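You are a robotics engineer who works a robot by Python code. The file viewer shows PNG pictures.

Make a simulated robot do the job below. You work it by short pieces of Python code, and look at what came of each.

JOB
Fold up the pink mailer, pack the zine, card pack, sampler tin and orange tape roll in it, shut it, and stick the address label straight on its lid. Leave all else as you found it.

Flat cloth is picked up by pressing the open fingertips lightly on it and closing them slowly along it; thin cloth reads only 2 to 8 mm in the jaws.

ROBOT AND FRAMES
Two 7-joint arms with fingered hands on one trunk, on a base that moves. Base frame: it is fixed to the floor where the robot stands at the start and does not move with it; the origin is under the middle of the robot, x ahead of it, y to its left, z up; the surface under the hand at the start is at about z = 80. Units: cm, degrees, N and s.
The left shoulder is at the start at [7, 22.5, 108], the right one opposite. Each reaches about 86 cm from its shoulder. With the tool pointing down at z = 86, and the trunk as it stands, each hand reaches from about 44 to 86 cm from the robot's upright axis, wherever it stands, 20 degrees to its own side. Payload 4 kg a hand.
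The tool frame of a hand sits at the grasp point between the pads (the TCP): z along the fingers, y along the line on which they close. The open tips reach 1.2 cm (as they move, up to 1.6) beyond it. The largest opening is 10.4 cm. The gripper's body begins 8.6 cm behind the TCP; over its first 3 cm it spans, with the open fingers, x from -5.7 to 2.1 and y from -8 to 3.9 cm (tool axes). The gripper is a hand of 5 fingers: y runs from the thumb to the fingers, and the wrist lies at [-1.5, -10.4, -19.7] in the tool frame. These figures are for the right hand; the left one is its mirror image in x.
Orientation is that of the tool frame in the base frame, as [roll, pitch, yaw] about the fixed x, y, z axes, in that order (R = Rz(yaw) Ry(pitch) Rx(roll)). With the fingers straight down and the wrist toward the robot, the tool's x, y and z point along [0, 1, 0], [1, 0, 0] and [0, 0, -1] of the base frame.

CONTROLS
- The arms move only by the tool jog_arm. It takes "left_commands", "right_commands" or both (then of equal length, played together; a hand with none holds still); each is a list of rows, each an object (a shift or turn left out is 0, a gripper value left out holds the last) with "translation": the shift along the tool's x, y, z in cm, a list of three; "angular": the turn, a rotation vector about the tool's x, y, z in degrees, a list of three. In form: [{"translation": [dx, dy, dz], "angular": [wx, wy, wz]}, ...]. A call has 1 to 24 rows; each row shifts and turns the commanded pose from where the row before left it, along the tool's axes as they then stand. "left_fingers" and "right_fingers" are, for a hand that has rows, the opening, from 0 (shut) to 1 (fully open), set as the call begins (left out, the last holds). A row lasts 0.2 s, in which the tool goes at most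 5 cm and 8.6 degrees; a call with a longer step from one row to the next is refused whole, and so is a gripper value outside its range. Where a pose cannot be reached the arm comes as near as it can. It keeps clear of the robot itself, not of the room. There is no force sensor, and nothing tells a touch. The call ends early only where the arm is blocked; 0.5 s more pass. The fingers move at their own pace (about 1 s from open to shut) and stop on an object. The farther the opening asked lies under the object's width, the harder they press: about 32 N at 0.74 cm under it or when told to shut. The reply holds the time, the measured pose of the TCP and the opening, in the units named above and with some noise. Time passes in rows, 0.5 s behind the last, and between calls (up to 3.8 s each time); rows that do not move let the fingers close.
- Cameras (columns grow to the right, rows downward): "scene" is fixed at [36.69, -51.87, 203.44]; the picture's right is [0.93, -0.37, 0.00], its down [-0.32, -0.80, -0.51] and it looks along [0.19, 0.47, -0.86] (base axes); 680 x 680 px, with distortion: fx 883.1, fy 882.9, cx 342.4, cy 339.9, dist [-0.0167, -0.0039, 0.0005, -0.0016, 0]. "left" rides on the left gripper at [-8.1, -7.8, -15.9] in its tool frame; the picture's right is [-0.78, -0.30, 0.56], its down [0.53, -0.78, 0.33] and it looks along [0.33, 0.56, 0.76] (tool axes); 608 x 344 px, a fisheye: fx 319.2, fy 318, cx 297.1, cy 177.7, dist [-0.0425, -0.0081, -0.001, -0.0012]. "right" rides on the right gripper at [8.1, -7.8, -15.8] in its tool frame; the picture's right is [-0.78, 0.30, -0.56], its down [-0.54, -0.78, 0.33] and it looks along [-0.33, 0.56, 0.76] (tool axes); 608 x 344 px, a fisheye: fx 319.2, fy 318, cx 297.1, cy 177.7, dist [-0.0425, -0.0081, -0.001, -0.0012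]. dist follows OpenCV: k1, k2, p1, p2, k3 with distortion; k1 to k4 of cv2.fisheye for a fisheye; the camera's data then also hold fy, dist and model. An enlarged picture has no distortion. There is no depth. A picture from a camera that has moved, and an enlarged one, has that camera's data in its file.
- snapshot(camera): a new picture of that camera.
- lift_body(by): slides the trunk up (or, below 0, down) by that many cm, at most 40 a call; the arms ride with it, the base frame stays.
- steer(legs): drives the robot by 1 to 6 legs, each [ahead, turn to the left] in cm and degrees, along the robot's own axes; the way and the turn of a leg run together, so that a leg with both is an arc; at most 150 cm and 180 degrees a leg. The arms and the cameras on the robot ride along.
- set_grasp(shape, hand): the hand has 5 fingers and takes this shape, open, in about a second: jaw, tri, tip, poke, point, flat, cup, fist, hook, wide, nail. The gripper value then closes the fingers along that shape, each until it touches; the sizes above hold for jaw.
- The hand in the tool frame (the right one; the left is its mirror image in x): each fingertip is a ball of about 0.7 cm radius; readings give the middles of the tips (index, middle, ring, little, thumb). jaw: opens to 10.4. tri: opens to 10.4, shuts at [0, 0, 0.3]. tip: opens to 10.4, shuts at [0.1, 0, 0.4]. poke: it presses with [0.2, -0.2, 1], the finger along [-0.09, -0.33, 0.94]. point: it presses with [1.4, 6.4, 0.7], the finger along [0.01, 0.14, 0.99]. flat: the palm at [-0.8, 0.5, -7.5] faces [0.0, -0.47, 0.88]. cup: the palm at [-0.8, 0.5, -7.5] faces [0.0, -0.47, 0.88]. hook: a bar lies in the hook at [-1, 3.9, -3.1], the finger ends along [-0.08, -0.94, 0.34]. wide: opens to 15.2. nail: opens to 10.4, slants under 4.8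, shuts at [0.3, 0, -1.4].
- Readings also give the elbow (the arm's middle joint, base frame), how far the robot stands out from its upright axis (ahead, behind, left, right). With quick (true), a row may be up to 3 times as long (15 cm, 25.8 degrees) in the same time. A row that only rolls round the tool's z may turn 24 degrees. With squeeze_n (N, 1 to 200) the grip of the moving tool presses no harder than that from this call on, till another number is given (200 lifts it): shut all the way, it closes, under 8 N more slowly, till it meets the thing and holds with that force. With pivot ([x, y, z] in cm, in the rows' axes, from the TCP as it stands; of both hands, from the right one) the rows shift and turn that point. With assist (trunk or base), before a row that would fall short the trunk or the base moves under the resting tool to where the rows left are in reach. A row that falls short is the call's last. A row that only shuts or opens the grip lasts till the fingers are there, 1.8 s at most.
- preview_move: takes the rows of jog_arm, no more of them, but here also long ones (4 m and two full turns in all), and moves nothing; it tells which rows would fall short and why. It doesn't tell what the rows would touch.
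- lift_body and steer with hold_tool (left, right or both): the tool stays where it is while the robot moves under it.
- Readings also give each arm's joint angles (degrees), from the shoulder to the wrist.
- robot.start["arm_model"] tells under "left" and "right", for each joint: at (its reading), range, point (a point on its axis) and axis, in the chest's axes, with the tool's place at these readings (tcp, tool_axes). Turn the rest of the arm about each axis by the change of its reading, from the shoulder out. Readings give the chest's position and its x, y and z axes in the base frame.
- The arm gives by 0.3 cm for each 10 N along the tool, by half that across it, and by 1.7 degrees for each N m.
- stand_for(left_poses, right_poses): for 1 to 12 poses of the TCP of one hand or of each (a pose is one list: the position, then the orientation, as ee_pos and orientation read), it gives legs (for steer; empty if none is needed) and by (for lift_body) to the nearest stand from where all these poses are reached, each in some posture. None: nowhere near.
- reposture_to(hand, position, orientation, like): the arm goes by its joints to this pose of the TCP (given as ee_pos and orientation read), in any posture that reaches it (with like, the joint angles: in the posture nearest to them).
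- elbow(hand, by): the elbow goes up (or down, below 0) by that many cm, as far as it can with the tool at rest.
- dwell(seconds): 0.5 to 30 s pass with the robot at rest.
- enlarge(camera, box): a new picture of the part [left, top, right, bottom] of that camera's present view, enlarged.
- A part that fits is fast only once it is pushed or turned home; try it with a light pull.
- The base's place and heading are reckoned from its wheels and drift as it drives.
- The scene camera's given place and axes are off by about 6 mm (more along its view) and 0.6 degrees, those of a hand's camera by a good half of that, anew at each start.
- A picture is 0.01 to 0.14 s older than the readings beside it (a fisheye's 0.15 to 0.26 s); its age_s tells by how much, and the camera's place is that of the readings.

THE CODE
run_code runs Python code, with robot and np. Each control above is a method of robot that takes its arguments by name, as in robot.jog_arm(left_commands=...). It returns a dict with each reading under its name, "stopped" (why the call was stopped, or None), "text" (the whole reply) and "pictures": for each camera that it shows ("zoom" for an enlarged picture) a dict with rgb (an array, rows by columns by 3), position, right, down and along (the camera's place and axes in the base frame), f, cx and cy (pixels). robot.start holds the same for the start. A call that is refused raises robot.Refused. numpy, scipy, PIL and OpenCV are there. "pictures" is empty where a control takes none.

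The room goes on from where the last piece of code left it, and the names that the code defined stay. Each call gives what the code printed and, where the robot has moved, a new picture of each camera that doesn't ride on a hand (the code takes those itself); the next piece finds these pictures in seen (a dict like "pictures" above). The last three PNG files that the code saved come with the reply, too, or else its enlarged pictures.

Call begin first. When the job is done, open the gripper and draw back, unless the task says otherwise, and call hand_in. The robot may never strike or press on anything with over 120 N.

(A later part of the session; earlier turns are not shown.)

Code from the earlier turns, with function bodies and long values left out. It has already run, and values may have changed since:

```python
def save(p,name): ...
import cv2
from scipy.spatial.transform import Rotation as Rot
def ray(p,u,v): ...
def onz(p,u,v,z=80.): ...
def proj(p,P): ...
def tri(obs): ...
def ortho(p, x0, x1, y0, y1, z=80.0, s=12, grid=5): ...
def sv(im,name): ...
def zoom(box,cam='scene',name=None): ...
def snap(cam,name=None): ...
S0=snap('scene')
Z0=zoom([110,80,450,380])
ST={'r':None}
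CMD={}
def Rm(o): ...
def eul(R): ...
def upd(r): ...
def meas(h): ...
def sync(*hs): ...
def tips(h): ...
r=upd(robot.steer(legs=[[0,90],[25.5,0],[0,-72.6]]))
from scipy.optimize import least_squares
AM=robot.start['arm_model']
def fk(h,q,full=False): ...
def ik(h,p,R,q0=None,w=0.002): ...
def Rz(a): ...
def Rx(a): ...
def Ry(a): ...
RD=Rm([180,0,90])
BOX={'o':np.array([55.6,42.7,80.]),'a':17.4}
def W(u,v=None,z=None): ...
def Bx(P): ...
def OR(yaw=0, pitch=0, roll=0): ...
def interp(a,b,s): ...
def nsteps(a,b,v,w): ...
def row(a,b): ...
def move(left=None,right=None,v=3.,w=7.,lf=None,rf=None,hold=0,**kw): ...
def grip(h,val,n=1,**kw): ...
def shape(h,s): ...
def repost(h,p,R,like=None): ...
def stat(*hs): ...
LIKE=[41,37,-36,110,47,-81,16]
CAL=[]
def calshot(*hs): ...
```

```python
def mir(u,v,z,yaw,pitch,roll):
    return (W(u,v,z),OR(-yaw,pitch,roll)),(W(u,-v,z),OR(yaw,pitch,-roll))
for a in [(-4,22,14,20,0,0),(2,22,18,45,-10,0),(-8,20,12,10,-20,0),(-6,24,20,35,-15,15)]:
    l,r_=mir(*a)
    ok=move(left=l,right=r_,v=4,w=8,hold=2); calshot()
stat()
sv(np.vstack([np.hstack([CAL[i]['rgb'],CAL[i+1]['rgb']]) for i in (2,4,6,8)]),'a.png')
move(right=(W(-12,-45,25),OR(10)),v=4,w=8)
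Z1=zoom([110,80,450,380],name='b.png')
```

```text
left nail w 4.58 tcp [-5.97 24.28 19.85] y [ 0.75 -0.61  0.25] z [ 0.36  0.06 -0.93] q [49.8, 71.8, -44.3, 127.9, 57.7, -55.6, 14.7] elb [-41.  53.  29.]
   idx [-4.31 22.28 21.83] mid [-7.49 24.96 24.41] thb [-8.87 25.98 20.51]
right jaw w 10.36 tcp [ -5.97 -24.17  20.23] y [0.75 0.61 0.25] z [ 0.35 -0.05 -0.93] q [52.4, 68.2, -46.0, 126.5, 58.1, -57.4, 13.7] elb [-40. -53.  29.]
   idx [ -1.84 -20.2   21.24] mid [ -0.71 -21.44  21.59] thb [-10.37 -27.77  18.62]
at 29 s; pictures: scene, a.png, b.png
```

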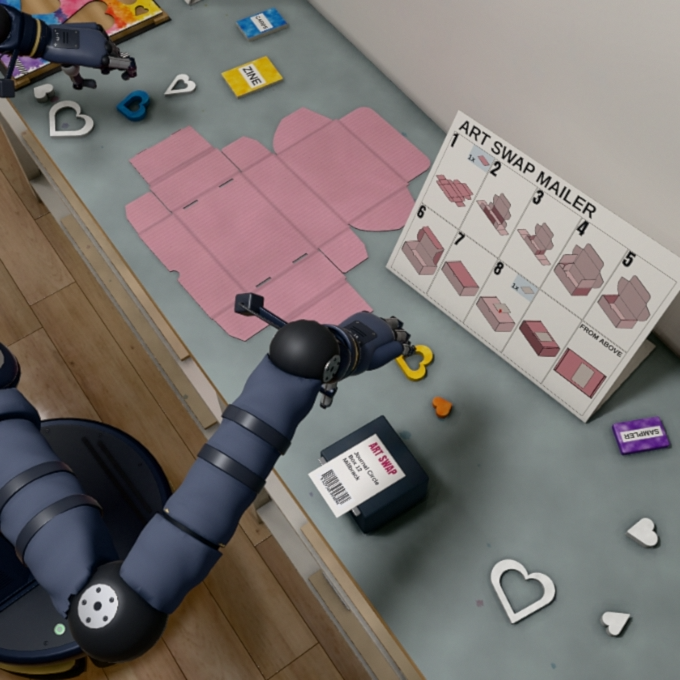

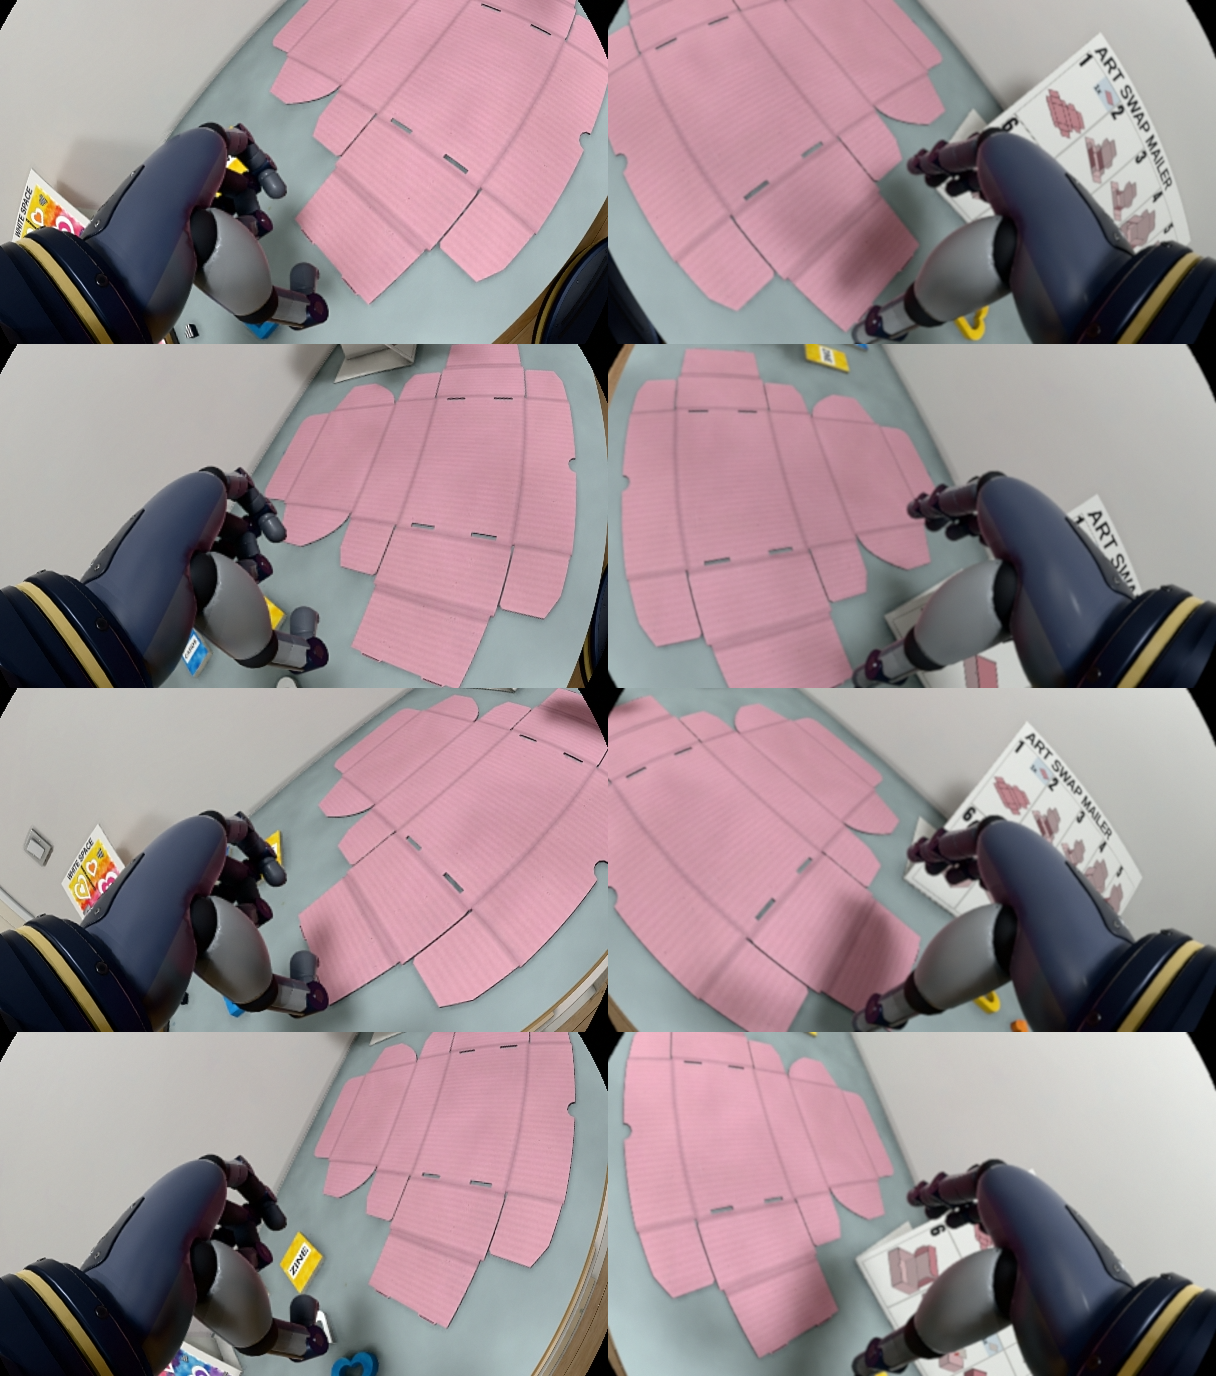

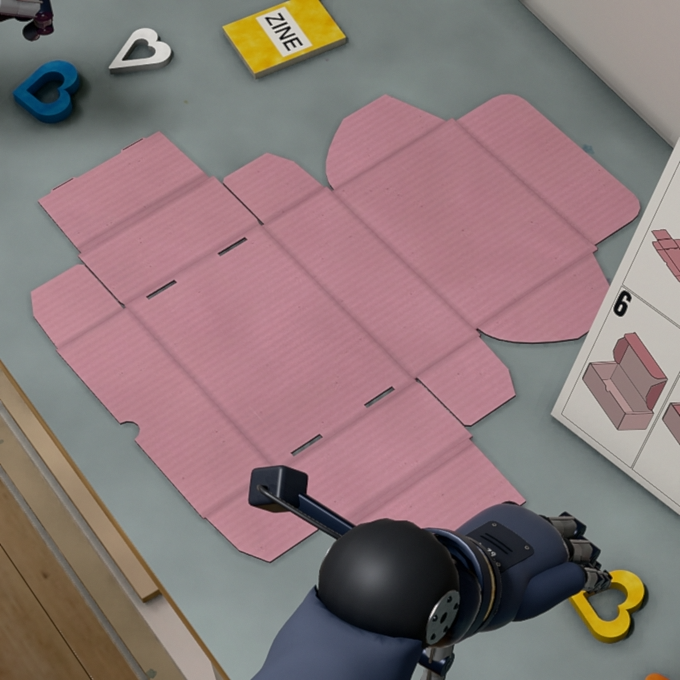

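```python
from scipy.spatial import cKDTree
def rays(p,uv):
    uv=np.array(uv,float).reshape(-1,1,2); f=p['f']; fy=p.get('fy',f)
    K=np.array([[f,0,p['cx']],[0,fy,p['cy']],[0,0,1.]])
    if p.get('dist') is not None:
        n=(cv2.fisheye.undistortPoints(uv,K,np.array(p['dist'],float)) if p.get('model')=='fisheye' else cv2.undistortPoints(uv,K,np.array(p['dist'],float)))[:,0]
    else: n=np.stack([(uv[:,0,0]-p['cx'])/f,(uv[:,0,1]-p['cy'])/fy],1)
    return np.c_[n,np.ones(len(n))]
def pinkedge(p,up=3):
    im=cv2.resize(p['rgb'],None,fx=up,fy=up,interpolation=cv2.INTER_CUBIC).astype(float)
    k=(im[...,0]-im[...,1])/(im.sum(2)/3+10)
    m=((k>0.10)&(im[...,0]>70)&(im[...,2]>im[...,1]-3)).astype(np.uint8)
    m=cv2.morphologyEx(m,cv2.MORPH_OPEN,np.ones((5,5)))
    m=cv2.morphologyEx(m,cv2.MORPH_CLOSE,np.ones((3,3)))
    cs,_=cv2.findContours(m,cv2.RETR_EXTERNAL,cv2.CHAIN_APPROX_NONE)
    c=max(cs,key=cv2.contourArea)[:,0]
    tb=((k<0.0)&(im[...,1]>80)).astype(np.uint8); tb=cv2.dilate(tb,np.ones((6*up+1,6*up+1)))
    keep=(tb[c[:,1],c[:,0]]>0)&(c[:,0]>4)&(c[:,1]>4)&(c[:,0]<m.shape[1]-5)&(c[:,1]<m.shape[0]-5)
    return (c[keep]+.5)/up-.5
def camR(p): return np.array([p['right'],p['down'],p['along']],float).T
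def corr(p,x):
    q=dict(p); R=camR(p); R2=R@Rot.from_rotvec(np.radians(x[3:6])).as_matrix()
    q['position']=np.array(p['position'])+R@x[:3]; q['right'],q['down'],q['along']=R2.T; return q
def back(p,n,z):
    d=n@camR(p).T; o=np.array(p['position']); return (o+d*((z-o[2])/d[:,2:3]))[:,:2]
ZE=[(Z0,rays(Z0,pinkedge(Z0))),(Z1,rays(Z1,pinkedge(Z1)))]
HE=[(p,rays(p,pinkedge(p)[::6])) for p in CAL]
def resid(x):
    ref=np.vstack([back(corr(p,x[12:18]),n,x[18]) for p,n in ZE]); T=cKDTree(ref); out=[]
    for p,n in HE:
        P=back(corr(p,x[:6] if p['h']=='left' else x[6:12]),n,x[18]); d,i=T.query(P,k=8)
        nb=ref[i]; c=nb.mean(1); t=nb[:,0]-nb[:,-1]
        out.append(d[:,0]*40/np.linalg.norm(np.c_[P,np.full(len(P),80)]-p['position'],axis=1))
    pr=np.r_[x[:3]/.35,x[3:6]/.35,x[6:9]/.35,x[9:12]/.35,x[12:15]/1.,x[15:18]/.7]*0.3
    return np.r_[np.concatenate(out),pr]
x=np.zeros(19);x[18]=80.15
for fs in(0.6,0.2,0.1):
    s=least_squares(resid,x,loss='cauchy',f_scale=fs,diff_step=None,x_scale=1,max_nfev=40,jac=lambda x:np.array([(resid(x+e*0.01)-resid(x-e*0.01))/0.02 for e in np.eye(19)]).T); x=s.x
    print(x,np.median(s.fun),np.percentile(s.fun,85))
XC=x.copy()
```

```text
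[ 0.19  0.16 -0.53 -0.33 -0.14  0.12  0.32 -0.37  0.08  0.12 -0.07 -0.07  0.32  0.98 -2.02 -0.13  0.03  1.09 80.21] 0.04933293289709067 0.10822384001967955
[ 0.25  0.19 -0.54 -0.32 -0.15  0.09  0.3  -0.36  0.06  0.1  -0.06 -0.09  0.3   1.   -1.96 -0.13  0.03  1.05 80.2 ] 0.04567434161550386 0.10336589916423093
[ 0.32  0.21 -0.55 -0.31 -0.18  0.08  0.28 -0.34  0.05  0.09 -0.06 -0.11  0.26  1.03 -1.87 -0.13  0.04  1.03 80.18] 0.042952994057866456 0.10194021372166581
at 29 s; pictures: none, as the robot has not moved
```

```python
MOUNT={p['h']:p['pose'][1].T@camR(p) for p in CAL[:2]}
SCR=camR(S0)
def fix(p,cam):
    x={'left':XC[:6],'right':XC[6:12],'scene':XC[12:18]}[cam]
    Rc=SCR if cam=='scene' else meas(cam)[1]@MOUNT[cam]
    D=Rc@Rot.from_rotvec(np.radians(x[3:6])).as_matrix()@Rc.T
    q=dict(p); q['position']=np.array(p['position'])+Rc@x[:3]
    for k in('right','down','along'): q[k]=D@np.array(p[k])
    return q
def zoom(box,cam='scene',name=None):
    p=fix(robot.enlarge(camera=cam,box=[int(b) for b in box])['pictures']['zoom'],cam)
    if name: save(p,name)
    return p
def snap(cam,name=None):
    p=fix(robot.snapshot(camera=cam)['pictures'][cam],cam)
    if name: save(p,name)
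    return p
def bortho(p,u0,u1,v0,v1,z=0.15,s=14,grid=5):
    H=int((u1-u0)*s);Wd=int((v1-v0)*s)
    U,V=np.meshgrid(u1-(np.arange(H)+.5)/s,v1-(np.arange(Wd)+.5)/s,indexing='ij')
    P=BOX['o']+np.stack([U.ravel(),V.ravel(),np.full(U.size,z)],1)@Rz(BOX['a']).T
    uv=proj(p,P).reshape(H,Wd,2).astype(np.float32)
    im=cv2.remap(p['rgb'],uv[...,0],uv[...,1],cv2.INTER_CUBIC).copy(); ov=im.copy()
    if grid:
        for x in np.arange(np.ceil(u0/grid)*grid,u1,grid):
            r=int((u1-x)*s);cv2.line(ov,(0,r),(Wd,r),(0,255,255),1)
            for I in(im,ov):cv2.putText(I,'%g'%x,(2,r-2),0,0.4,(255,255,0),1)
        for y in np.arange(np.ceil(v0/grid)*grid,v1,grid):
            c=int((v1-y)*s);cv2.line(ov,(c,0),(c,H),(0,255,255),1)
            for I in(im,ov):cv2.putText(I,'%g'%y,(c+2,12),0,0.4,(255,255,0),1)
    return cv2.addWeighted(im,0.7,ov,0.3,0)
Z0c,Z1c=fix(Z0,'scene'),fix(Z1,'scene')
ref=np.vstack([back(fix(p,'scene'),n,80.18) for p,n in ZE]); T=cKDTree(ref)
def symres(y):
    R2=Rz(y[1])[:2,:2]; o=np.array([55.6,y[0]]); q=(ref[::5]-o)@R2; q[:,1]*=-1
    return T.query(q@R2.T+o)[0]
s=least_squares(symres,[42.7,17.4],loss='cauchy',f_scale=0.2,diff_step=1e-3); print(s.x,np.median(s.fun))
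BOX['o']=np.array([55.6,s.x[0],80.03]);BOX['a']=s.x[1]
sv(bortho(Z1c,-18,40,-30,30,s=20),'a.png')
```

```text
[41.37 16.83] 0.022874935913535586
at 29 s; pictures: a.png
```

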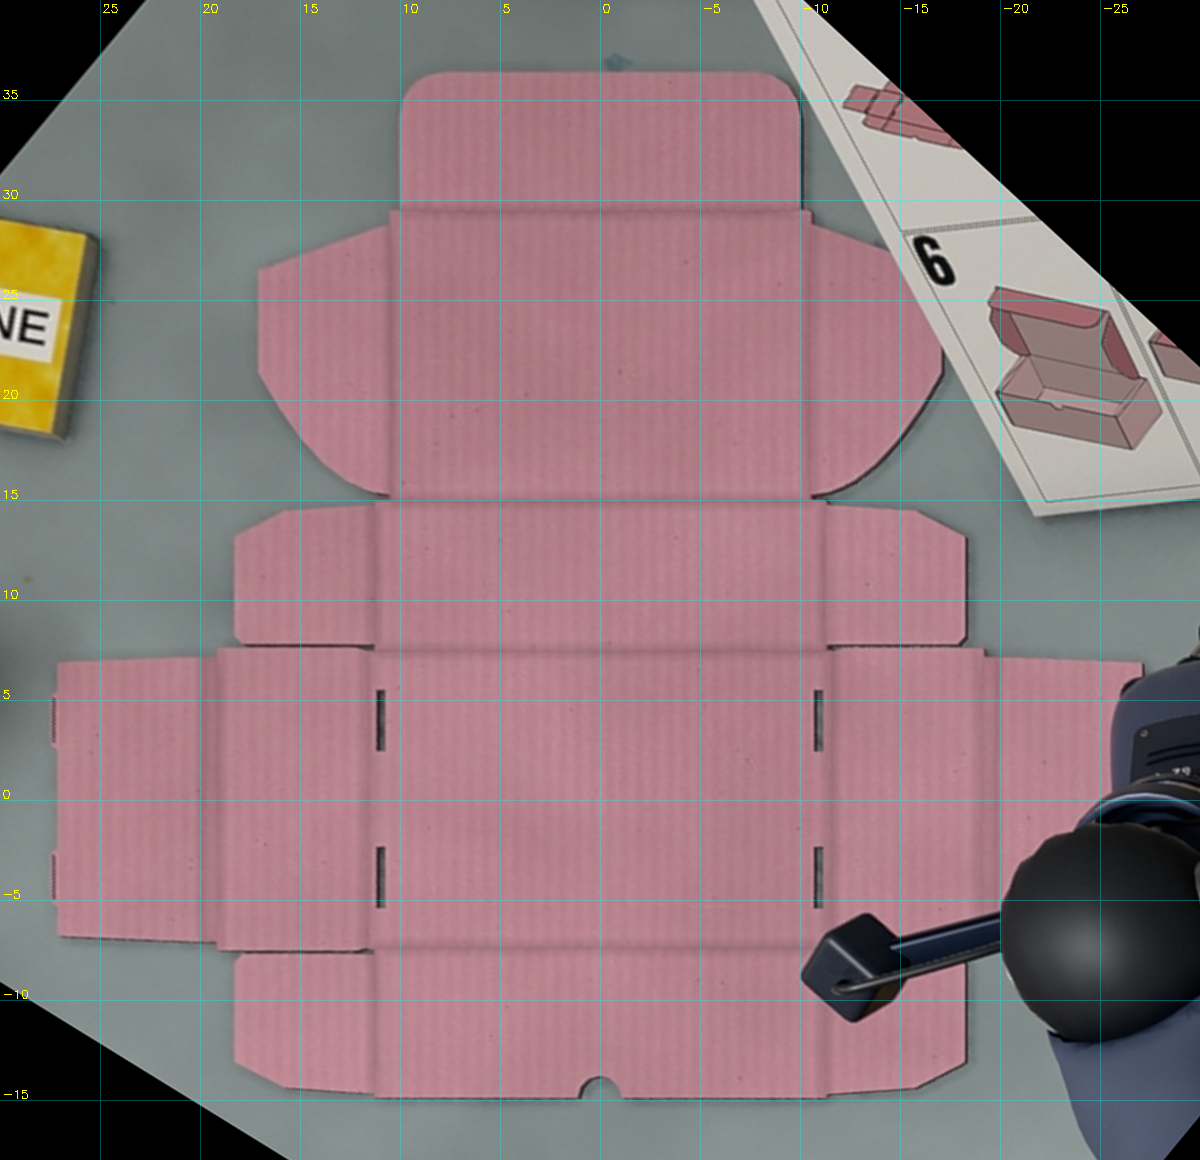

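```python
def zoomat(P,half,cam='scene',name=None):
    base=fix(S0,'scene') if cam=='scene' else snap(cam)
    c=proj(base,P)[0]; Hh,Ww=base['rgb'].shape[:2]
    l=int(np.clip(c[0]-half,0,Ww-2*half)); t=int(np.clip(c[1]-half,0,Hh-2*half))
    return zoom([l,t,l+2*half,t+2*half],cam,name)
# show the right hand's index side to the scene camera
cp=np.array([36.69,-51.87,203.44])
repost('left',W(-5,0,25),OR(0,0,0),LIKE)
move(right=(W(-20,-55,25),OR(0)),v=4,w=8)
ims=[]
for s_,g in [('point',1),('poke',1),('flat',1),('hook',1),('jaw',0),('tip',0)]:
    shape('left',s_)
    if g<1: grip('left',g,2)
    print(s_,ST['r']['left_width'],ST['r']['left_fingertips'])
    p=zoomat(meas('left')[0]+[0,0,6],75); im=p['rgb'].copy()
    for t in proj(p,tips('left')): cv2.circle(im,tuple(int(a) for a in t),3,(255,255,0),-1)
    cv2.putText(im,s_,(10,30),0,1,(255,255,0),2); ims.append(cv2.resize(im,(450,450),interpolation=cv2.INTER_AREA))
sv(np.vstack([np.hstack(ims[:3]),np.hstack(ims[3:])]),'a.png'); stat()
```

```text
point 0.0 [[-1.39, 6.44, -0.18], [0.97, -0.83, -5.49], [2.55, -1.05, -5.89], [3.77, -1.06, -6.07], [-1.85, 3.21, -2.64]]
poke 0.0 [[-0.17, 0.74, 0.47], [0.92, -0.47, -4.1], [2.46, -0.72, -4.97], [3.97, -0.89, -5.62], [-0.99, 0.06, -3.84]]
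flat 9.61 [[-1.11, 9.47, -2.37], [1.07, 10.32, -1.62], [3.34, 9.1, -1.84], [5.55, 6.71, -2.78], [-4.31, 5.42, -4.52]]
hook 4.0 [[-0.76, 3.45, -1.54], [1.06, 3.9, -1.02], [2.81, 3.52, -1.41], [4.78, 2.6, -2.73], [-4.78, 5.02, -4.23]]
jaw 0.0 [[-0.27, 0.54, 0.45], [1.1, 0.24, 0.29], [2.7, 0.32, -0.05], [4.32, 4.13, -1.21], [0.19, -0.3, 0.22]]
tip 0.0 [[-0.22, 0.25, 0.41], [0.88, -0.34, -4.89], [2.56, -0.75, -5.64], [3.66, -0.8, -6.3], [0.08, -0.72, 0.34]]
left tip w 0.0 tcp [-5.    0.04 25.09] y [ 1. -0. -0.] z [-0. -0. -1.] q [93.0, 18.9, -77.7, 105.2, 59.0, -98.0, 80.8] elb [-19.  32.  38.]
   idx [-4.76 -0.18 24.68] mid [-5.33  0.93 29.98] thb [-5.72  0.12 24.75]
right jaw w 10.36 tcp [-19.81 -55.06  24.96] y [1. 0. 0.] z [-0.  0. -1.] q [57.4, 115.7, -55.1, 107.5, 107.7, -53.6, -5.5] elb [-61. -52.  44.]
   idx [-14.03 -54.45  24.67] mid [-13.85 -56.15  24.53] thb [-25.71 -55.06  24.8 ]
at 48 s; pictures: scene, a.png
```

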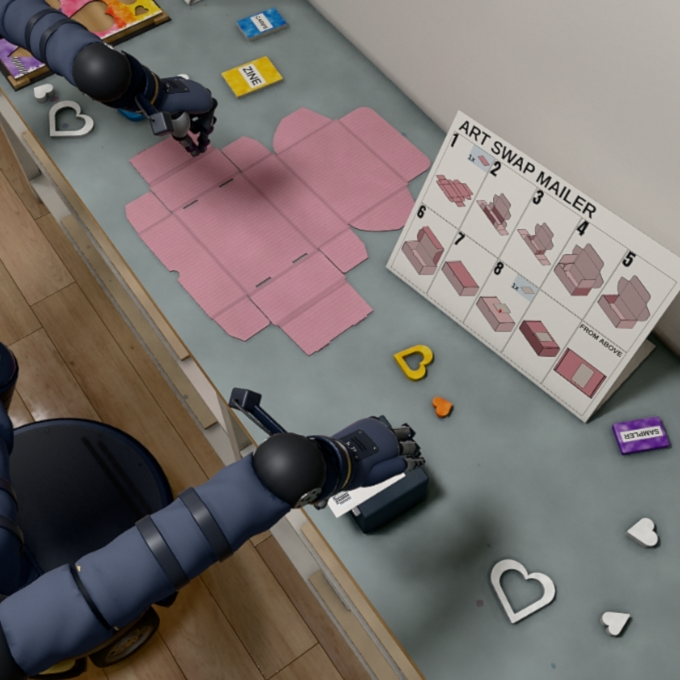

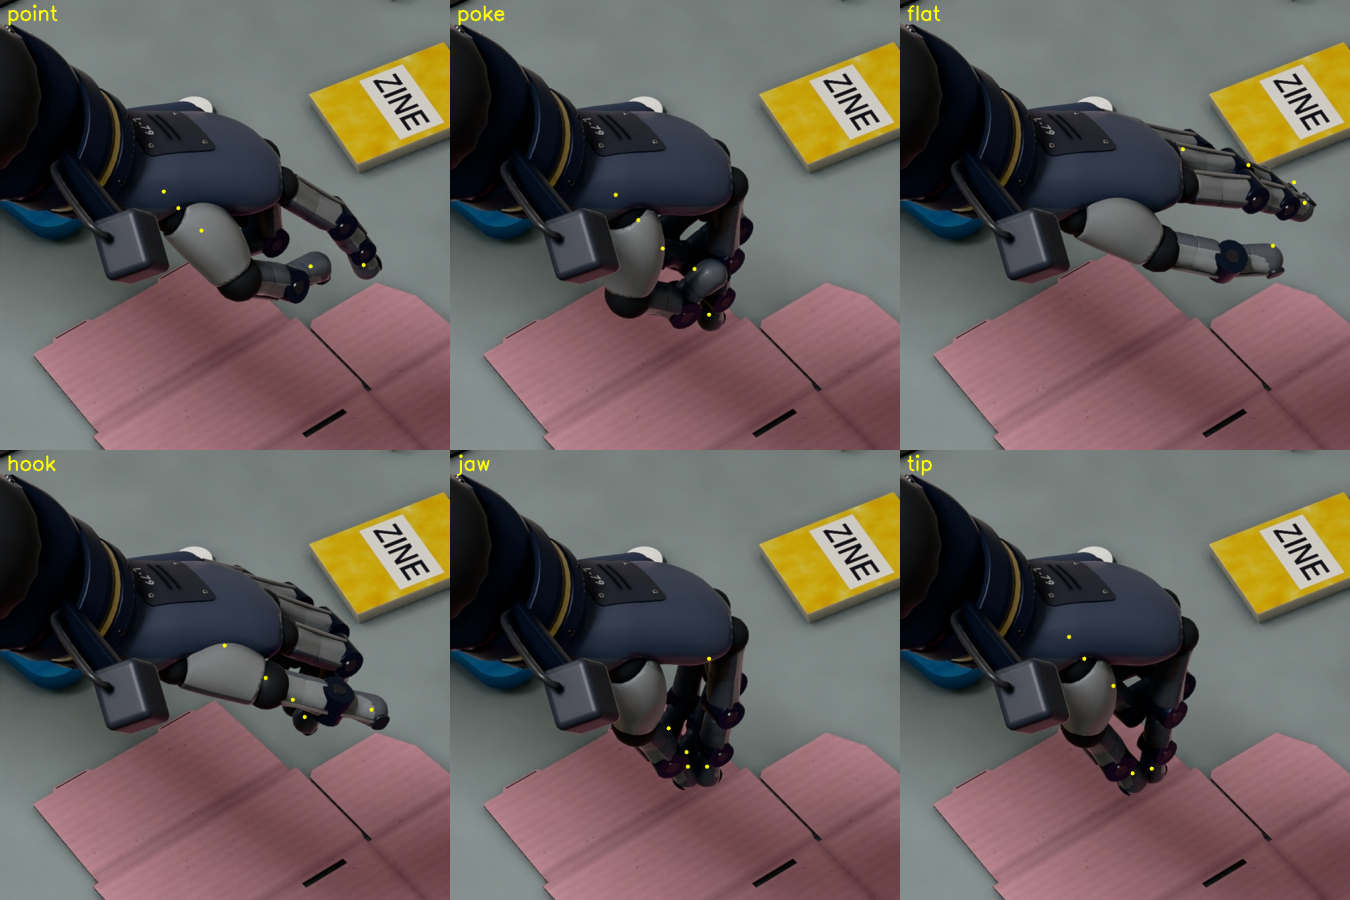

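```python
def at(P,pt,R): return (W(*P)-R@np.array(pt,float),R)
def mx(h,pt): return np.array(pt,float)*([-1,1,1] if h=='left' else [1,1,1])
def shift(h,du=0,dv=0,dz=0): return (CMD[h][0]+Rz(BOX['a'])@np.array([du,dv,dz],float),CMD[h][1])
def hinge(p,ax,a):
    R=Rot.from_rotvec(np.array(ax,float)*np.radians(a)).as_matrix(); p=np.array(p,float); T=np.eye(4);T[:3,:3]=R;T[:3,3]=p-R@p; return T
def model(**A):
    g=lambda k:A.get(k,0); out={}; z=0.1
    def put(n,T,pts): out[n]=(np.c_[np.array(pts,float),np.full(len(pts),z),np.ones(len(pts))]@T.T)[:,:3]
    I=np.eye(4); put('base',I,[(-7.45,-11.65),(7.45,-11.65),(7.45,11.65),(-7.45,11.65)])
    F=hinge([-7.45,0,z],[0,1,0],g('F')); Bk=hinge([7.45,0,z],[0,-1,0],g('B'))
    put('F',F,[(-7.45,-11.3),(-14.9,-11.3),(-14.9,11.3),(-7.45,11.3)]); put('B',Bk,[(7.45,-11.3),(14.95,-11.3),(14.95,11.3),(7.45,11.3)])
    L=Bk@hinge([14.95,0,z],[0,-1,0],g('L')); put('L',L,[(14.95,-10.45),(29.5,-10.45),(29.5,10.45),(14.95,10.45)])
    put('T',L@hinge([29.5,0,z],[0,-1,0],g('T')),[(29.5,-10.05),(34.6,-10.05),(35.9,-9.4),(36.4,-8.2),(36.4,8.2),(35.9,9.4),(34.6,10.05),(29.5,10.05)])
    for s,n in((1,'l'),(-1,'r')):
        for k,T,d in(('F',F,-1),('B',Bk,1)):
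            put(k+n,T@hinge([0,s*11.3,z],[s,0,0],g(k+n)),[(d*7.75,s*11.3),(d*7.75,s*18.35),(d*13.1,s*18.35),(d*14.45,s*15.8),(d*14.7,s*11.3)])
        put('D'+n,L@hinge([0,s*10.45,z],[s,0,0],g('D'+n)),[(15.25,s*10.45),(15.6,s*12),(17,s*13.9),(19,s*15.6),(21.5,s*17.15),(26.5,s*17.15),(28.8,s*10.45)])
        S=hinge([0,s*11.65,z],[s,0,0],g('S'+n)); put('S'+n,S,[(-7.55,s*11.65),(-7.55,s*19.15),(7.55,s*19.15),(7.55,s*11.65)])
        In=S@hinge([0,s*19.15,z],[s,0,0],g('I'+n)/2)@hinge([0,s*19.85,z],[s,0,0],g('I'+n)/2); put('I'+n,In,[(-7.1,s*19.85),(-6.85,s*27.15),(6.85,s*27.15),(7.1,s*19.85)])
    return out
def overlay(p,M,col=(0,255,255)):
    im=p['rgb'].copy()
    for n,P in M.items():
        Q=np.vstack([np.linspace(P[i],P[(i+1)%len(P)],8) for i in range(len(P))])
        uv=proj(p,BOX['o']+Q@Rz(BOX['a']).T); cv2.polylines(im,[np.round(uv*16).astype(np.int32)],True,col,1,cv2.LINE_AA,4)
    return im
def spheres(h,pose,q0=None):
    p,R=pose; S=[]
    for c,r_ in [((-1.5,-10.4,-19.7),4.2),((-1.5,-7.5,-16),4),((-1.5,-5,-12.8),3.8),((0,-2,-10.5),2.6),((-3.2,-2,-10.5),2.6),((0,1.5,-9),2.2),((-3.5,1.5,-9),2.2),((8.1,-7.8,-15.8),2.6),((4,-9,-18),1.8),((0.8,-3.5,-7),2)]:
        S.append(np.r_[p+R@mx(h,c),r_])
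    q,e=ik(h,p,R,q0); pts=fk(h,q,True)[2]
    for s in np.linspace(0,0.8,5): S.append(np.r_[pts[3]+(pts[5]-pts[3])*s,5])
    return np.array(S),q,e
def chk(l=None,r=None):
    a,ql,el=spheres('left',l or CMD['left']); b,qr,er=spheres('right',r or CMD['right'])
    d=np.linalg.norm(a[:,None,:3]-b[None,:,:3],axis=2)-a[:,None,3]-b[None,:,3]
    i=np.unravel_index(d.argmin(),d.shape)
    print('gap %.1f'%d.min(),tuple(int(k) for k in i),'| L',np.round(ql).astype(int),'%.1f low %.1f'%(el,(a[:,2]-a[:,3]).min()-80),'| R',np.round(qr).astype(int),'%.1f low %.1f'%(er,(b[:,2]-b[:,3]).min()-80))
shape('left','nail'); grip('left',0.45,3); TH=np.array(ST['r']['left_fingertips'][4]); print(TH)
shape('right','poke'); PK=np.array(ST['r']['right_fingertips'][0]); print(PK)
hr=at((3,-7,0.85),PK,OR(60,-10))
chk(at((-16.5,5,0.8),TH,OR(-15,-5)),hr)
chk(at((-8,5,6.5),TH,OR(-15,-5)),hr)
chk(at((-4,5,5),TH,OR(-15,-5)),hr)
```

```text
[-0.02 -3.13 -1.44]
[0.19 0.53 0.41]
gap 13.4 (5, 7) | L [  67   33 -102  122   18  -76   88] 0.0 low 4.3 | R [ 60  36 -73  82  85 -41 -27] 0.0 low 5.5
gap 8.8 (7, 7) | L [ 74  33 -93 112  32 -70  76] 0.0 low 10.0 | R [ 60  36 -73  82  85 -41 -27] 0.0 low 5.5
gap 6.9 (7, 7) | L [ 73  30 -93 103  33 -64  71] 0.0 low 8.5 | R [ 60  36 -73  82  85 -41 -27] 0.0 low 5.5
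at 54 s; pictures: scene
```

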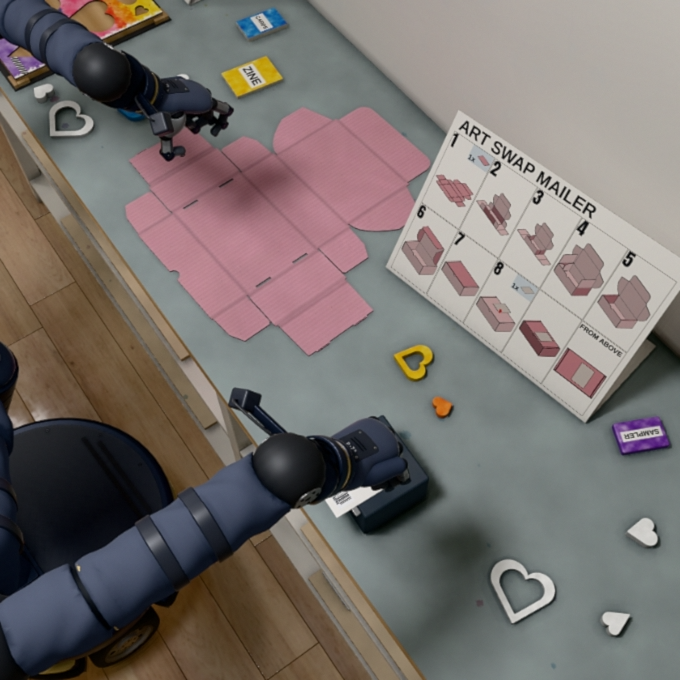

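```python
move(left=at((-16.5,5,8),TH,OR(-15,-5)),v=4)
move(right=[at((-5,-25,18),PK,OR(40,-10)),at((3,-7,8),PK,OR(60,-10)),at((3,-7,1.6),PK,OR(60,-10))],v=4,hold=1)
stat()
for z in (1.2,1.0,0.8,0.6,0.4):
    move(right=at((3,-7,z),PK,OR(60,-10)),hold=1)
    print(z,Bx(meas('right')[0])-Bx(CMD['right'][0]),Bx(tips('right')[0]),ST['r']['right_fingertips'][0])
```

```text
left nail w 4.68 tcp [-13.26   4.14   6.75] y [ 0.96 -0.26  0.09] z [ 0.09 -0.02 -1.  ] q [73.5, 33.9, -96.0, 128.6, 27.6, -81.9, 85.7] elb [-23.  40.  28.]
   idx [-10.56   3.3    8.36] mid [-13.84   5.24  11.28] thb [-16.37   4.89   7.79]
right poke w 0.0 tcp [ 2.9  -7.56  1.78] y [0.49 0.85 0.17] z [ 0.09  0.15 -0.99] q [53.8, 33.9, -62.5, 82.0, 79.8, -47.1, -27.4] elb [-28. -39.  20.]
   idx [ 2.72 -7.37  1.59] mid [ 3.04 -9.03  6.33] thb [ 1.93 -8.15  5.77]
1.2 [ 0.03  0.05 -0.24] [ 2.72 -7.37  1.08] [0.24, 0.04, 0.2]
1.0 [-0.08  0.02 -0.13] [ 2.61 -7.4   0.99] [0.24, 0.04, 0.2]
0.8 [-0.05  0.01  0.11] [ 2.59 -7.46  0.96] [0.27, -0.04, 0.26]
0.6 [-0.04  0.17  0.33] [ 2.65 -7.3   0.93] [0.22, -0.02, 0.31]
right off by [-0.02  0.2   0.48] 0.2
0.4 [-0.02  0.2   0.48] [ 2.39 -7.4   0.92] [0.4, -0.27, 0.22]
at 63 s; pictures: scene
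```

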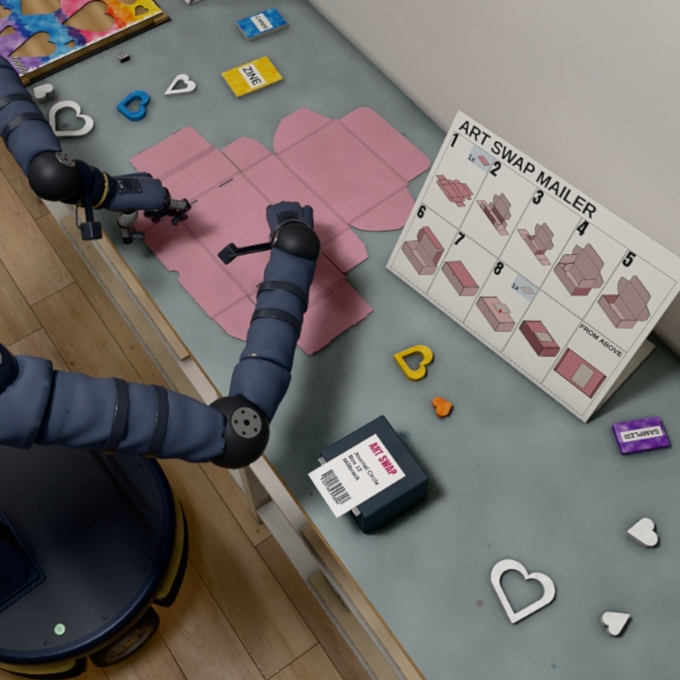

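```python
move(right=at((3,-7,0.6),PK,OR(60,-10)))
RL=OR(-15,-5)
move(left=at((-16.8,5,1.8),TH,RL),hold=2)
for z in (1.3,1.1,0.9,0.75):
    move(left=at((-16.8,5,z),TH,RL),hold=1)
    print(z,Bx(meas('left')[0])-Bx(CMD['left'][0]),Bx(tips('left')[4]),Bx(tips('left')[0]),ST['r']['left_fingertips'][4])
p=zoomat(W(-14,5,1),50,'scene','a.png')
p=zoomat(W(-14,5,1),70,'left','b.png')
p=snap('right','c.png')
```

```text
1.3 [ 0.12  0.02 -0.23] [-16.66   4.95   0.94] [-10.85   3.36   1.53] [-0.08, -3.09, -1.33]
1.1 [ 0.15  0.07 -0.02] [-16.62   5.     0.95] [-10.81   3.41   1.54] [-0.08, -3.09, -1.33]
0.9 [ 0.05  0.13 -0.14] [-16.73   5.06   0.63] [-10.92   3.47   1.22] [-0.08, -3.09, -1.33]
0.75 [0.22 0.02 0.05] [-16.55   4.93   0.9 ] [-10.74   3.36   1.26] [-0.1, -3.06, -1.55]
at 68 s; pictures: scene, a.png, b.png, c.png
```

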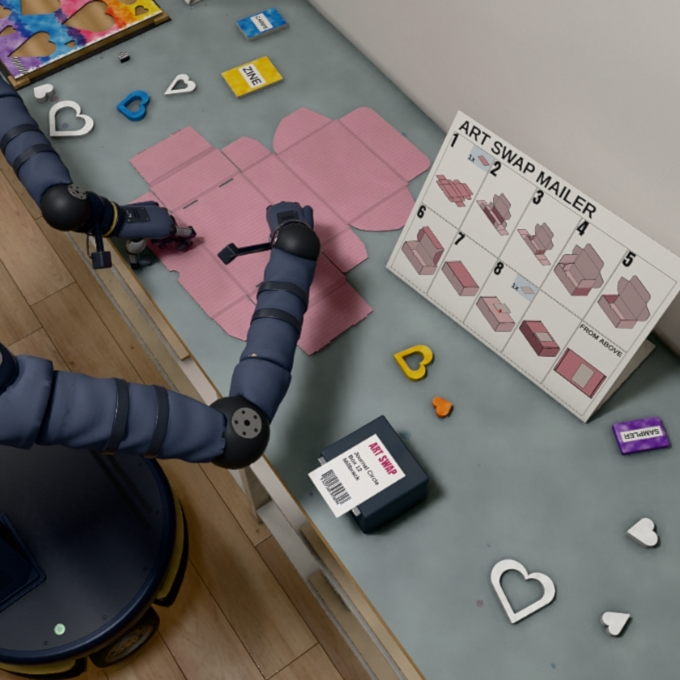

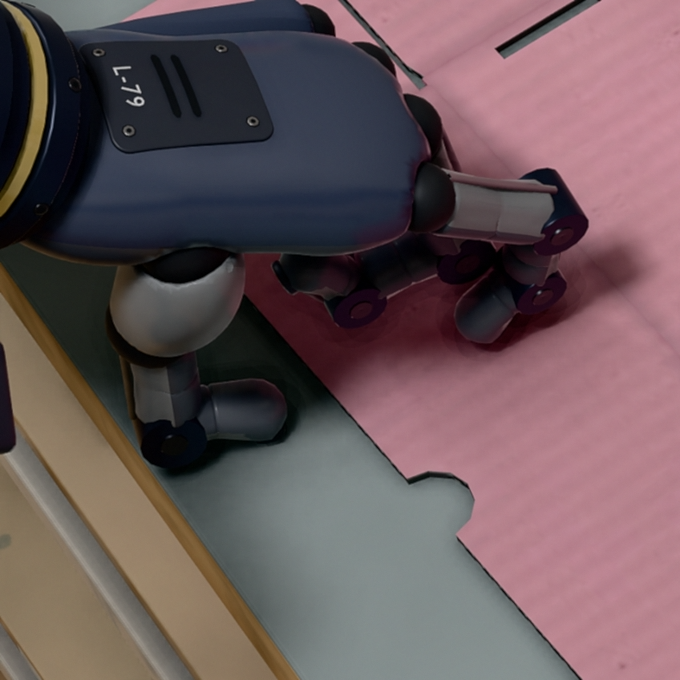

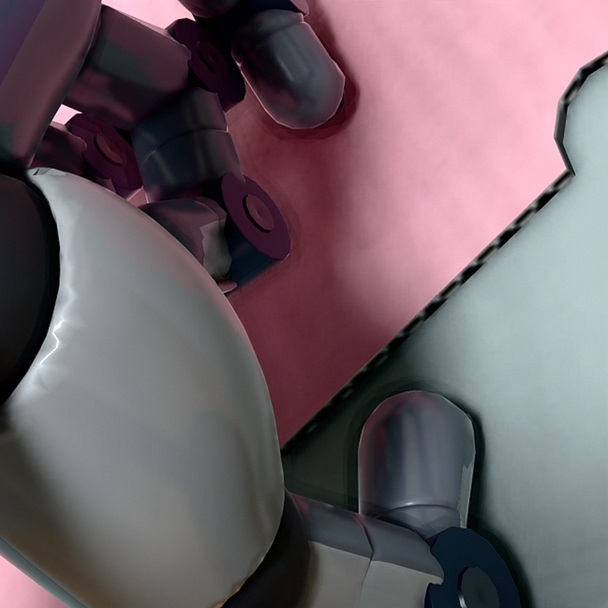

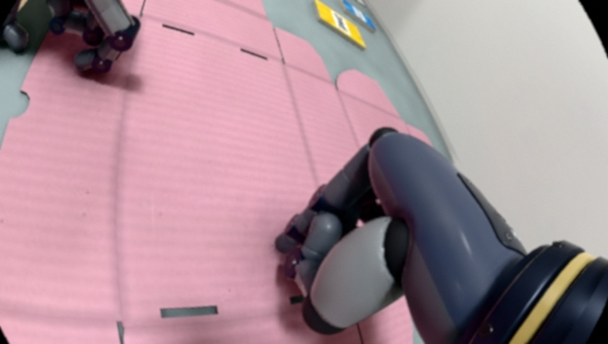

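```python
move(left=at((-16.8,5,0.62),TH,RL))
move(left=at((-15.2,5,0.62),TH,RL),v=0.3)
stat('left')
p=zoom([260,240,360,340],'left','a.png')
move(left=at((-14.4,5,0.62),TH,RL),v=0.3)
stat('left')
p=zoom([260,240,360,340],'left','b.png')
```

```text
left nail w 4.67 tcp [-12.18   4.22  -0.37] y [ 0.96 -0.26  0.09] z [ 0.09 -0.03 -1.  ] q [66.6, 33.1, -100.5, 120.2, 18.2, -74.2, 86.5] elb [-25.  39.  24.]
   idx [-9.48  3.38  1.24] mid [-12.76   5.33   4.16] thb [-15.45   4.97   0.69]
left nail w 4.64 tcp [-11.37   4.32  -0.43] y [ 0.96 -0.26  0.09] z [ 0.08 -0.02 -1.  ] q [66.9, 33.0, -100.1, 118.9, 19.1, -73.0, 85.6] elb [-24.  39.  24.]
   idx [-8.66  3.48  1.17] mid [-11.93   5.42   4.11] thb [-14.55   5.03   0.78]
at 72 s; pictures: scene, a.png, b.png
```

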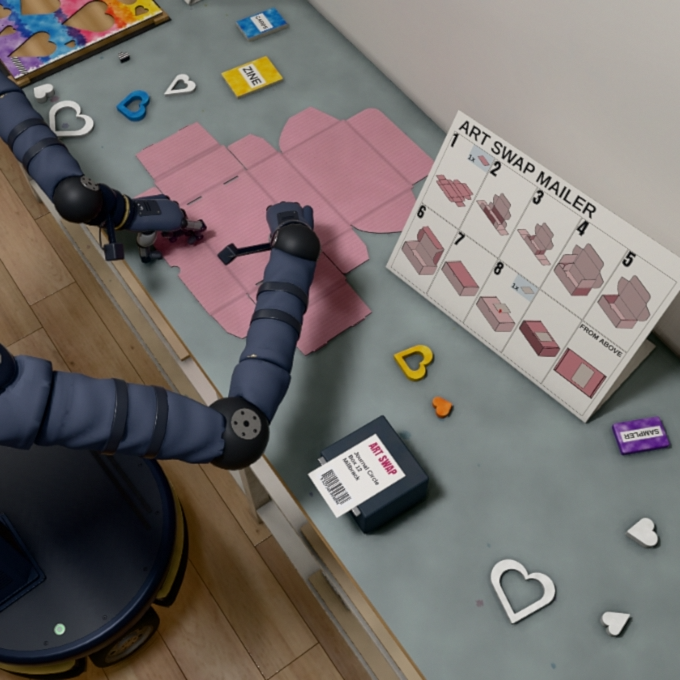

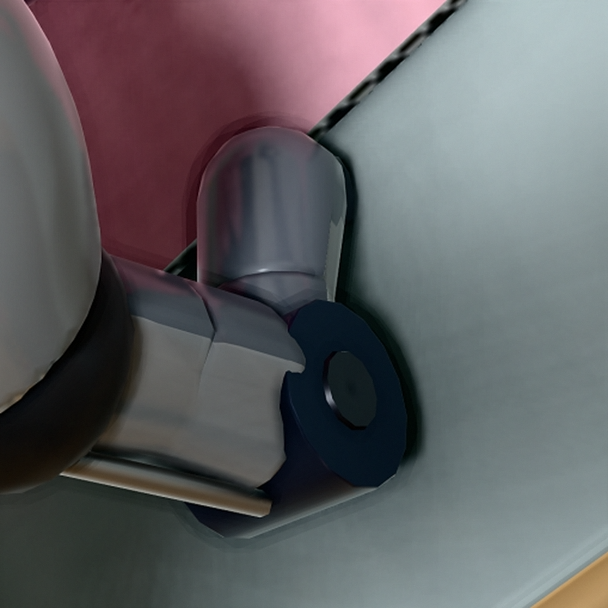

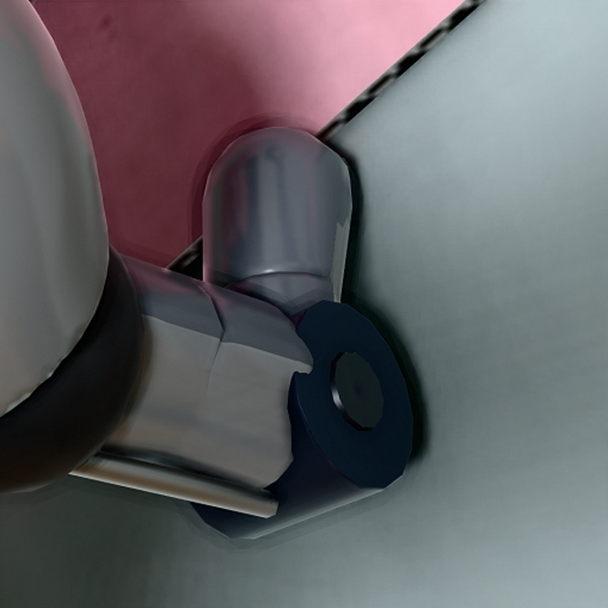

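```python
move(left=[at((-14.3,5,0.9),TH,RL),at((-14.1,5,1.5),TH,RL),at((-13.9,5,2.1),TH,RL)],v=0.25)
stat('left')
p=zoom([260,240,360,340],'left','a.png')
p=zoomat(W(-14,5,1),35,'scene','b.png')
p=zoomat(W(-14,5,1),40,'right','c.png')
```

```text
left nail w 4.61 tcp [-10.61   4.36   0.85] y [ 0.96 -0.25  0.09] z [ 0.09 -0.03 -1.  ] q [68.1, 33.3, -98.8, 119.3, 20.9, -73.6, 84.5] elb [-24.  39.  25.]
   idx [-7.91  3.52  2.47] mid [-11.2    5.46   5.38] thb [-13.8    5.06   2.04]
at 74 s; pictures: scene, a.png, b.png, c.png
```

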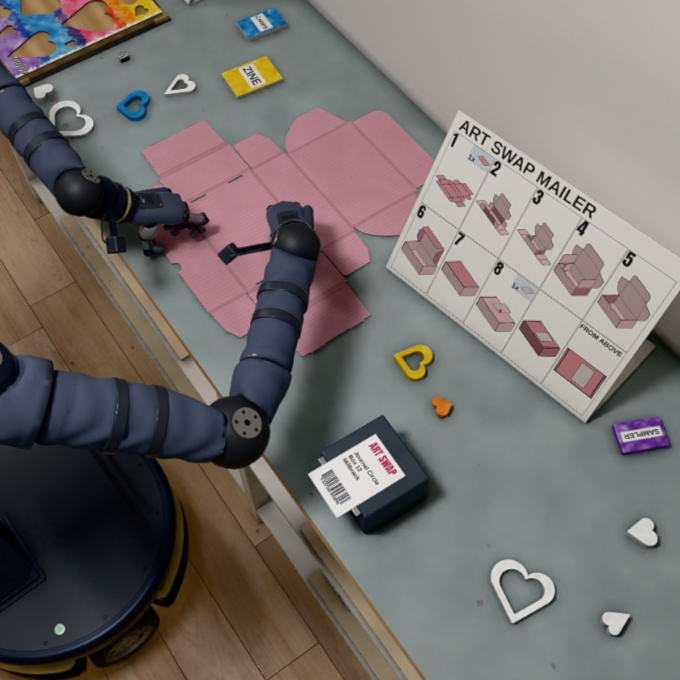

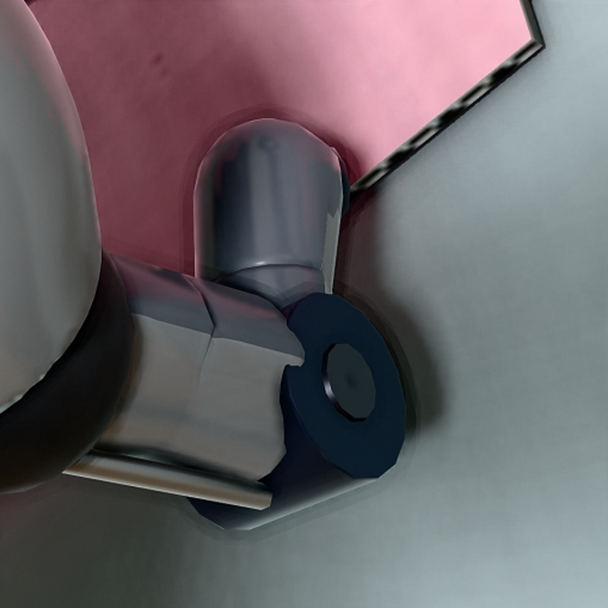

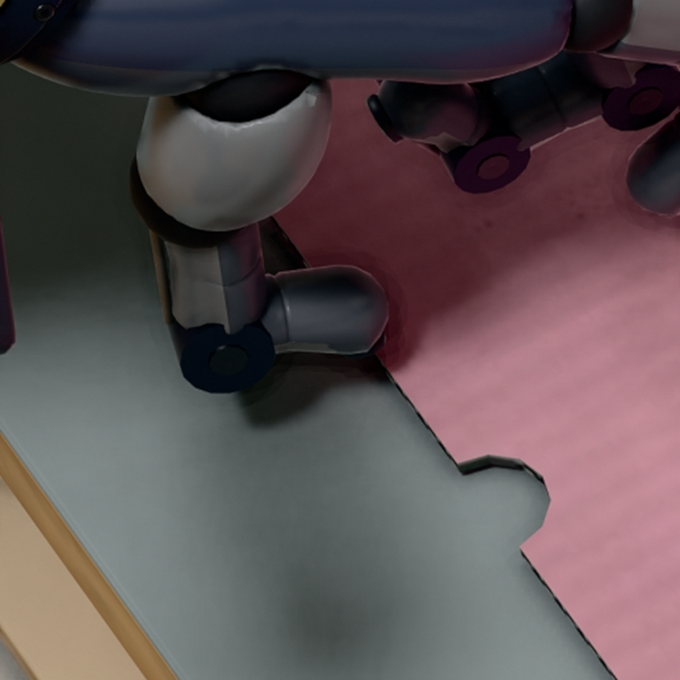

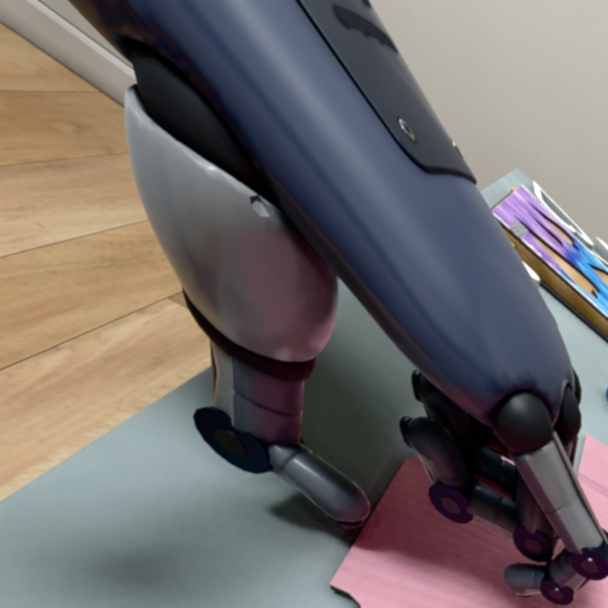

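```python
def alledges(p,up=2,step=4):
    im=cv2.resize(p['rgb'],None,fx=up,fy=up,interpolation=cv2.INTER_CUBIC).astype(float)
    k=(im[...,0]-im[...,1])/(im.sum(2)/3+10)
    m=((k>0.10)&(im[...,0]>60)&(im[...,2]>im[...,1]-3)).astype(np.uint8)
    m=cv2.morphologyEx(m,cv2.MORPH_OPEN,np.ones((5,5))); m=cv2.morphologyEx(m,cv2.MORPH_CLOSE,np.ones((3,3)))
    cs,_=cv2.findContours(m,cv2.RETR_EXTERNAL,cv2.CHAIN_APPROX_NONE)
    c=np.vstack([c[:,0] for c in cs if cv2.contourArea(c)>1500*up*up])
    tb=((k<0.0)&(im[...,1]>75)&(im[...,1]>im[...,2]-8)).astype(np.uint8); tb=cv2.morphologyEx(tb,cv2.MORPH_OPEN,np.ones((4*up+1,4*up+1))); tb=cv2.dilate(tb,np.ones((8*up+1,8*up+1)))
    keep=(tb[c[:,1],c[:,0]]>0)&(c[:,0]>4)&(c[:,1]>4)&(c[:,0]<m.shape[1]-5)&(c[:,1]<m.shape[0]-5)
    return ((c[keep]+.5)/up-.5)[::step]
ANG={}
def segs(M):
    return np.array([[P[i],P[(i+1)%len(P)]] for P in M.values() for i in range(len(P))])
def fit(pics,free=(),pose=True,apply=True,fs=(0.8,0.25,0.1)):
    E=[]
    for p in pics:
        d=rays(p,alledges(p))@camR(p).T; E.append((np.array(p['position']),d/np.linalg.norm(d,axis=1)[:,None]))
    o0,a0=BOX['o'].copy(),BOX['a']
    def res(x):
        A=dict(ANG); A.update(zip(free,x[3:])); S=segs(model(**A))
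        k=1. if pose else 0.
        S=o0+Rz(a0)@np.r_[x[:2]*k,0]+S@Rz(a0+x[2]*k).T; out=[]
        for o,d in E:
            a=S[:,0]-o; e=S[:,1]-S[:,0]
            ad=d@a.T; ed=d@e.T
            ae=(a*e).sum(1)[None]-ad*ed; ee=(e*e).sum(1)[None]-ed*ed+1e-9; aa=(a*a).sum(1)[None]-ad*ad
            t=np.clip(-ae/ee,0,1); out.append(np.sqrt(np.maximum((aa+2*t*ae+t*t*ee).min(1),1e-8)))
        return np.r_[np.concatenate(out),x[:3]*1e-3]
    x=np.r_[0,0,0,[ANG.get(k,0) for k in free]].astype(float)
    for f_ in fs:
        s=least_squares(res,x,loss='cauchy',f_scale=f_,x_scale=np.r_[1,1,3,[8]*len(free)],max_nfev=30,jac=lambda x:np.array([(res(x+e*0.01)-res(x-e*0.01))/0.02 for e in np.eye(len(x))]).T); x=s.x
    print('fit d',x[:3],dict(zip(free,np.round(x[3:],1).tolist())),'med %.2f'%np.median(s.fun))
    if apply:
        if pose: BOX['o']=o0+Rz(a0)@np.r_[x[:2],0]; BOX['a']=a0+x[2]
        ANG.update(zip(free,x[3:]))
BOX0={'o':BOX['o'].copy(),'a':BOX['a']}
def look(box=(110,70,450,380)):
    return zoom(box),snap('left'),snap('right')
def show(ps,name='a.png',ov=True):
    ims=[overlay(p,model(**ANG)) if ov else p['rgb'] for p in ps]
    right=np.vstack(ims[1:3]); H=max(right.shape[0],ims[0].shape[0])
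    pad=lambda i:np.pad(i,((0,H-i.shape[0]),(0,0),(0,0)))
    sv(np.hstack([pad(ims[0]),pad(right)]),name)
ps=look(); BOX['a']-=6; fit(ps,['F']); print(BOX); show(ps); stat()
```

```text
fit d [1.06 0.13 1.87] {'F': -1.0} med 0.05
{'o': array([56.62, 41.7 , 80.03]), 'a': np.float64(12.697623016467944)}
left nail w 4.61 tcp [-11.96   3.48   0.85] y [ 0.98 -0.18  0.09] z [ 0.09 -0.02 -1.  ] q [68.1, 33.3, -98.8, 119.3, 20.9, -73.6, 84.5] elb [-28.  37.  25.]
   idx [-9.21  2.84  2.47] mid [-12.63   4.54   5.38] thb [-15.2    3.95   2.04]
right poke w 0.0 tcp [ 2.36 -7.47  1.23] y [0.43 0.89 0.18] z [ 0.08  0.16 -0.98] q [53.2, 33.7, -62.4, 81.6, 79.7, -46.4, -27.9] elb [-26. -41.  20.]
   idx [ 1.81 -7.77  1.02] mid [ 2.59 -8.94  5.78] thb [ 1.42 -8.13  5.21]
at 74 s; pictures: a.png
```

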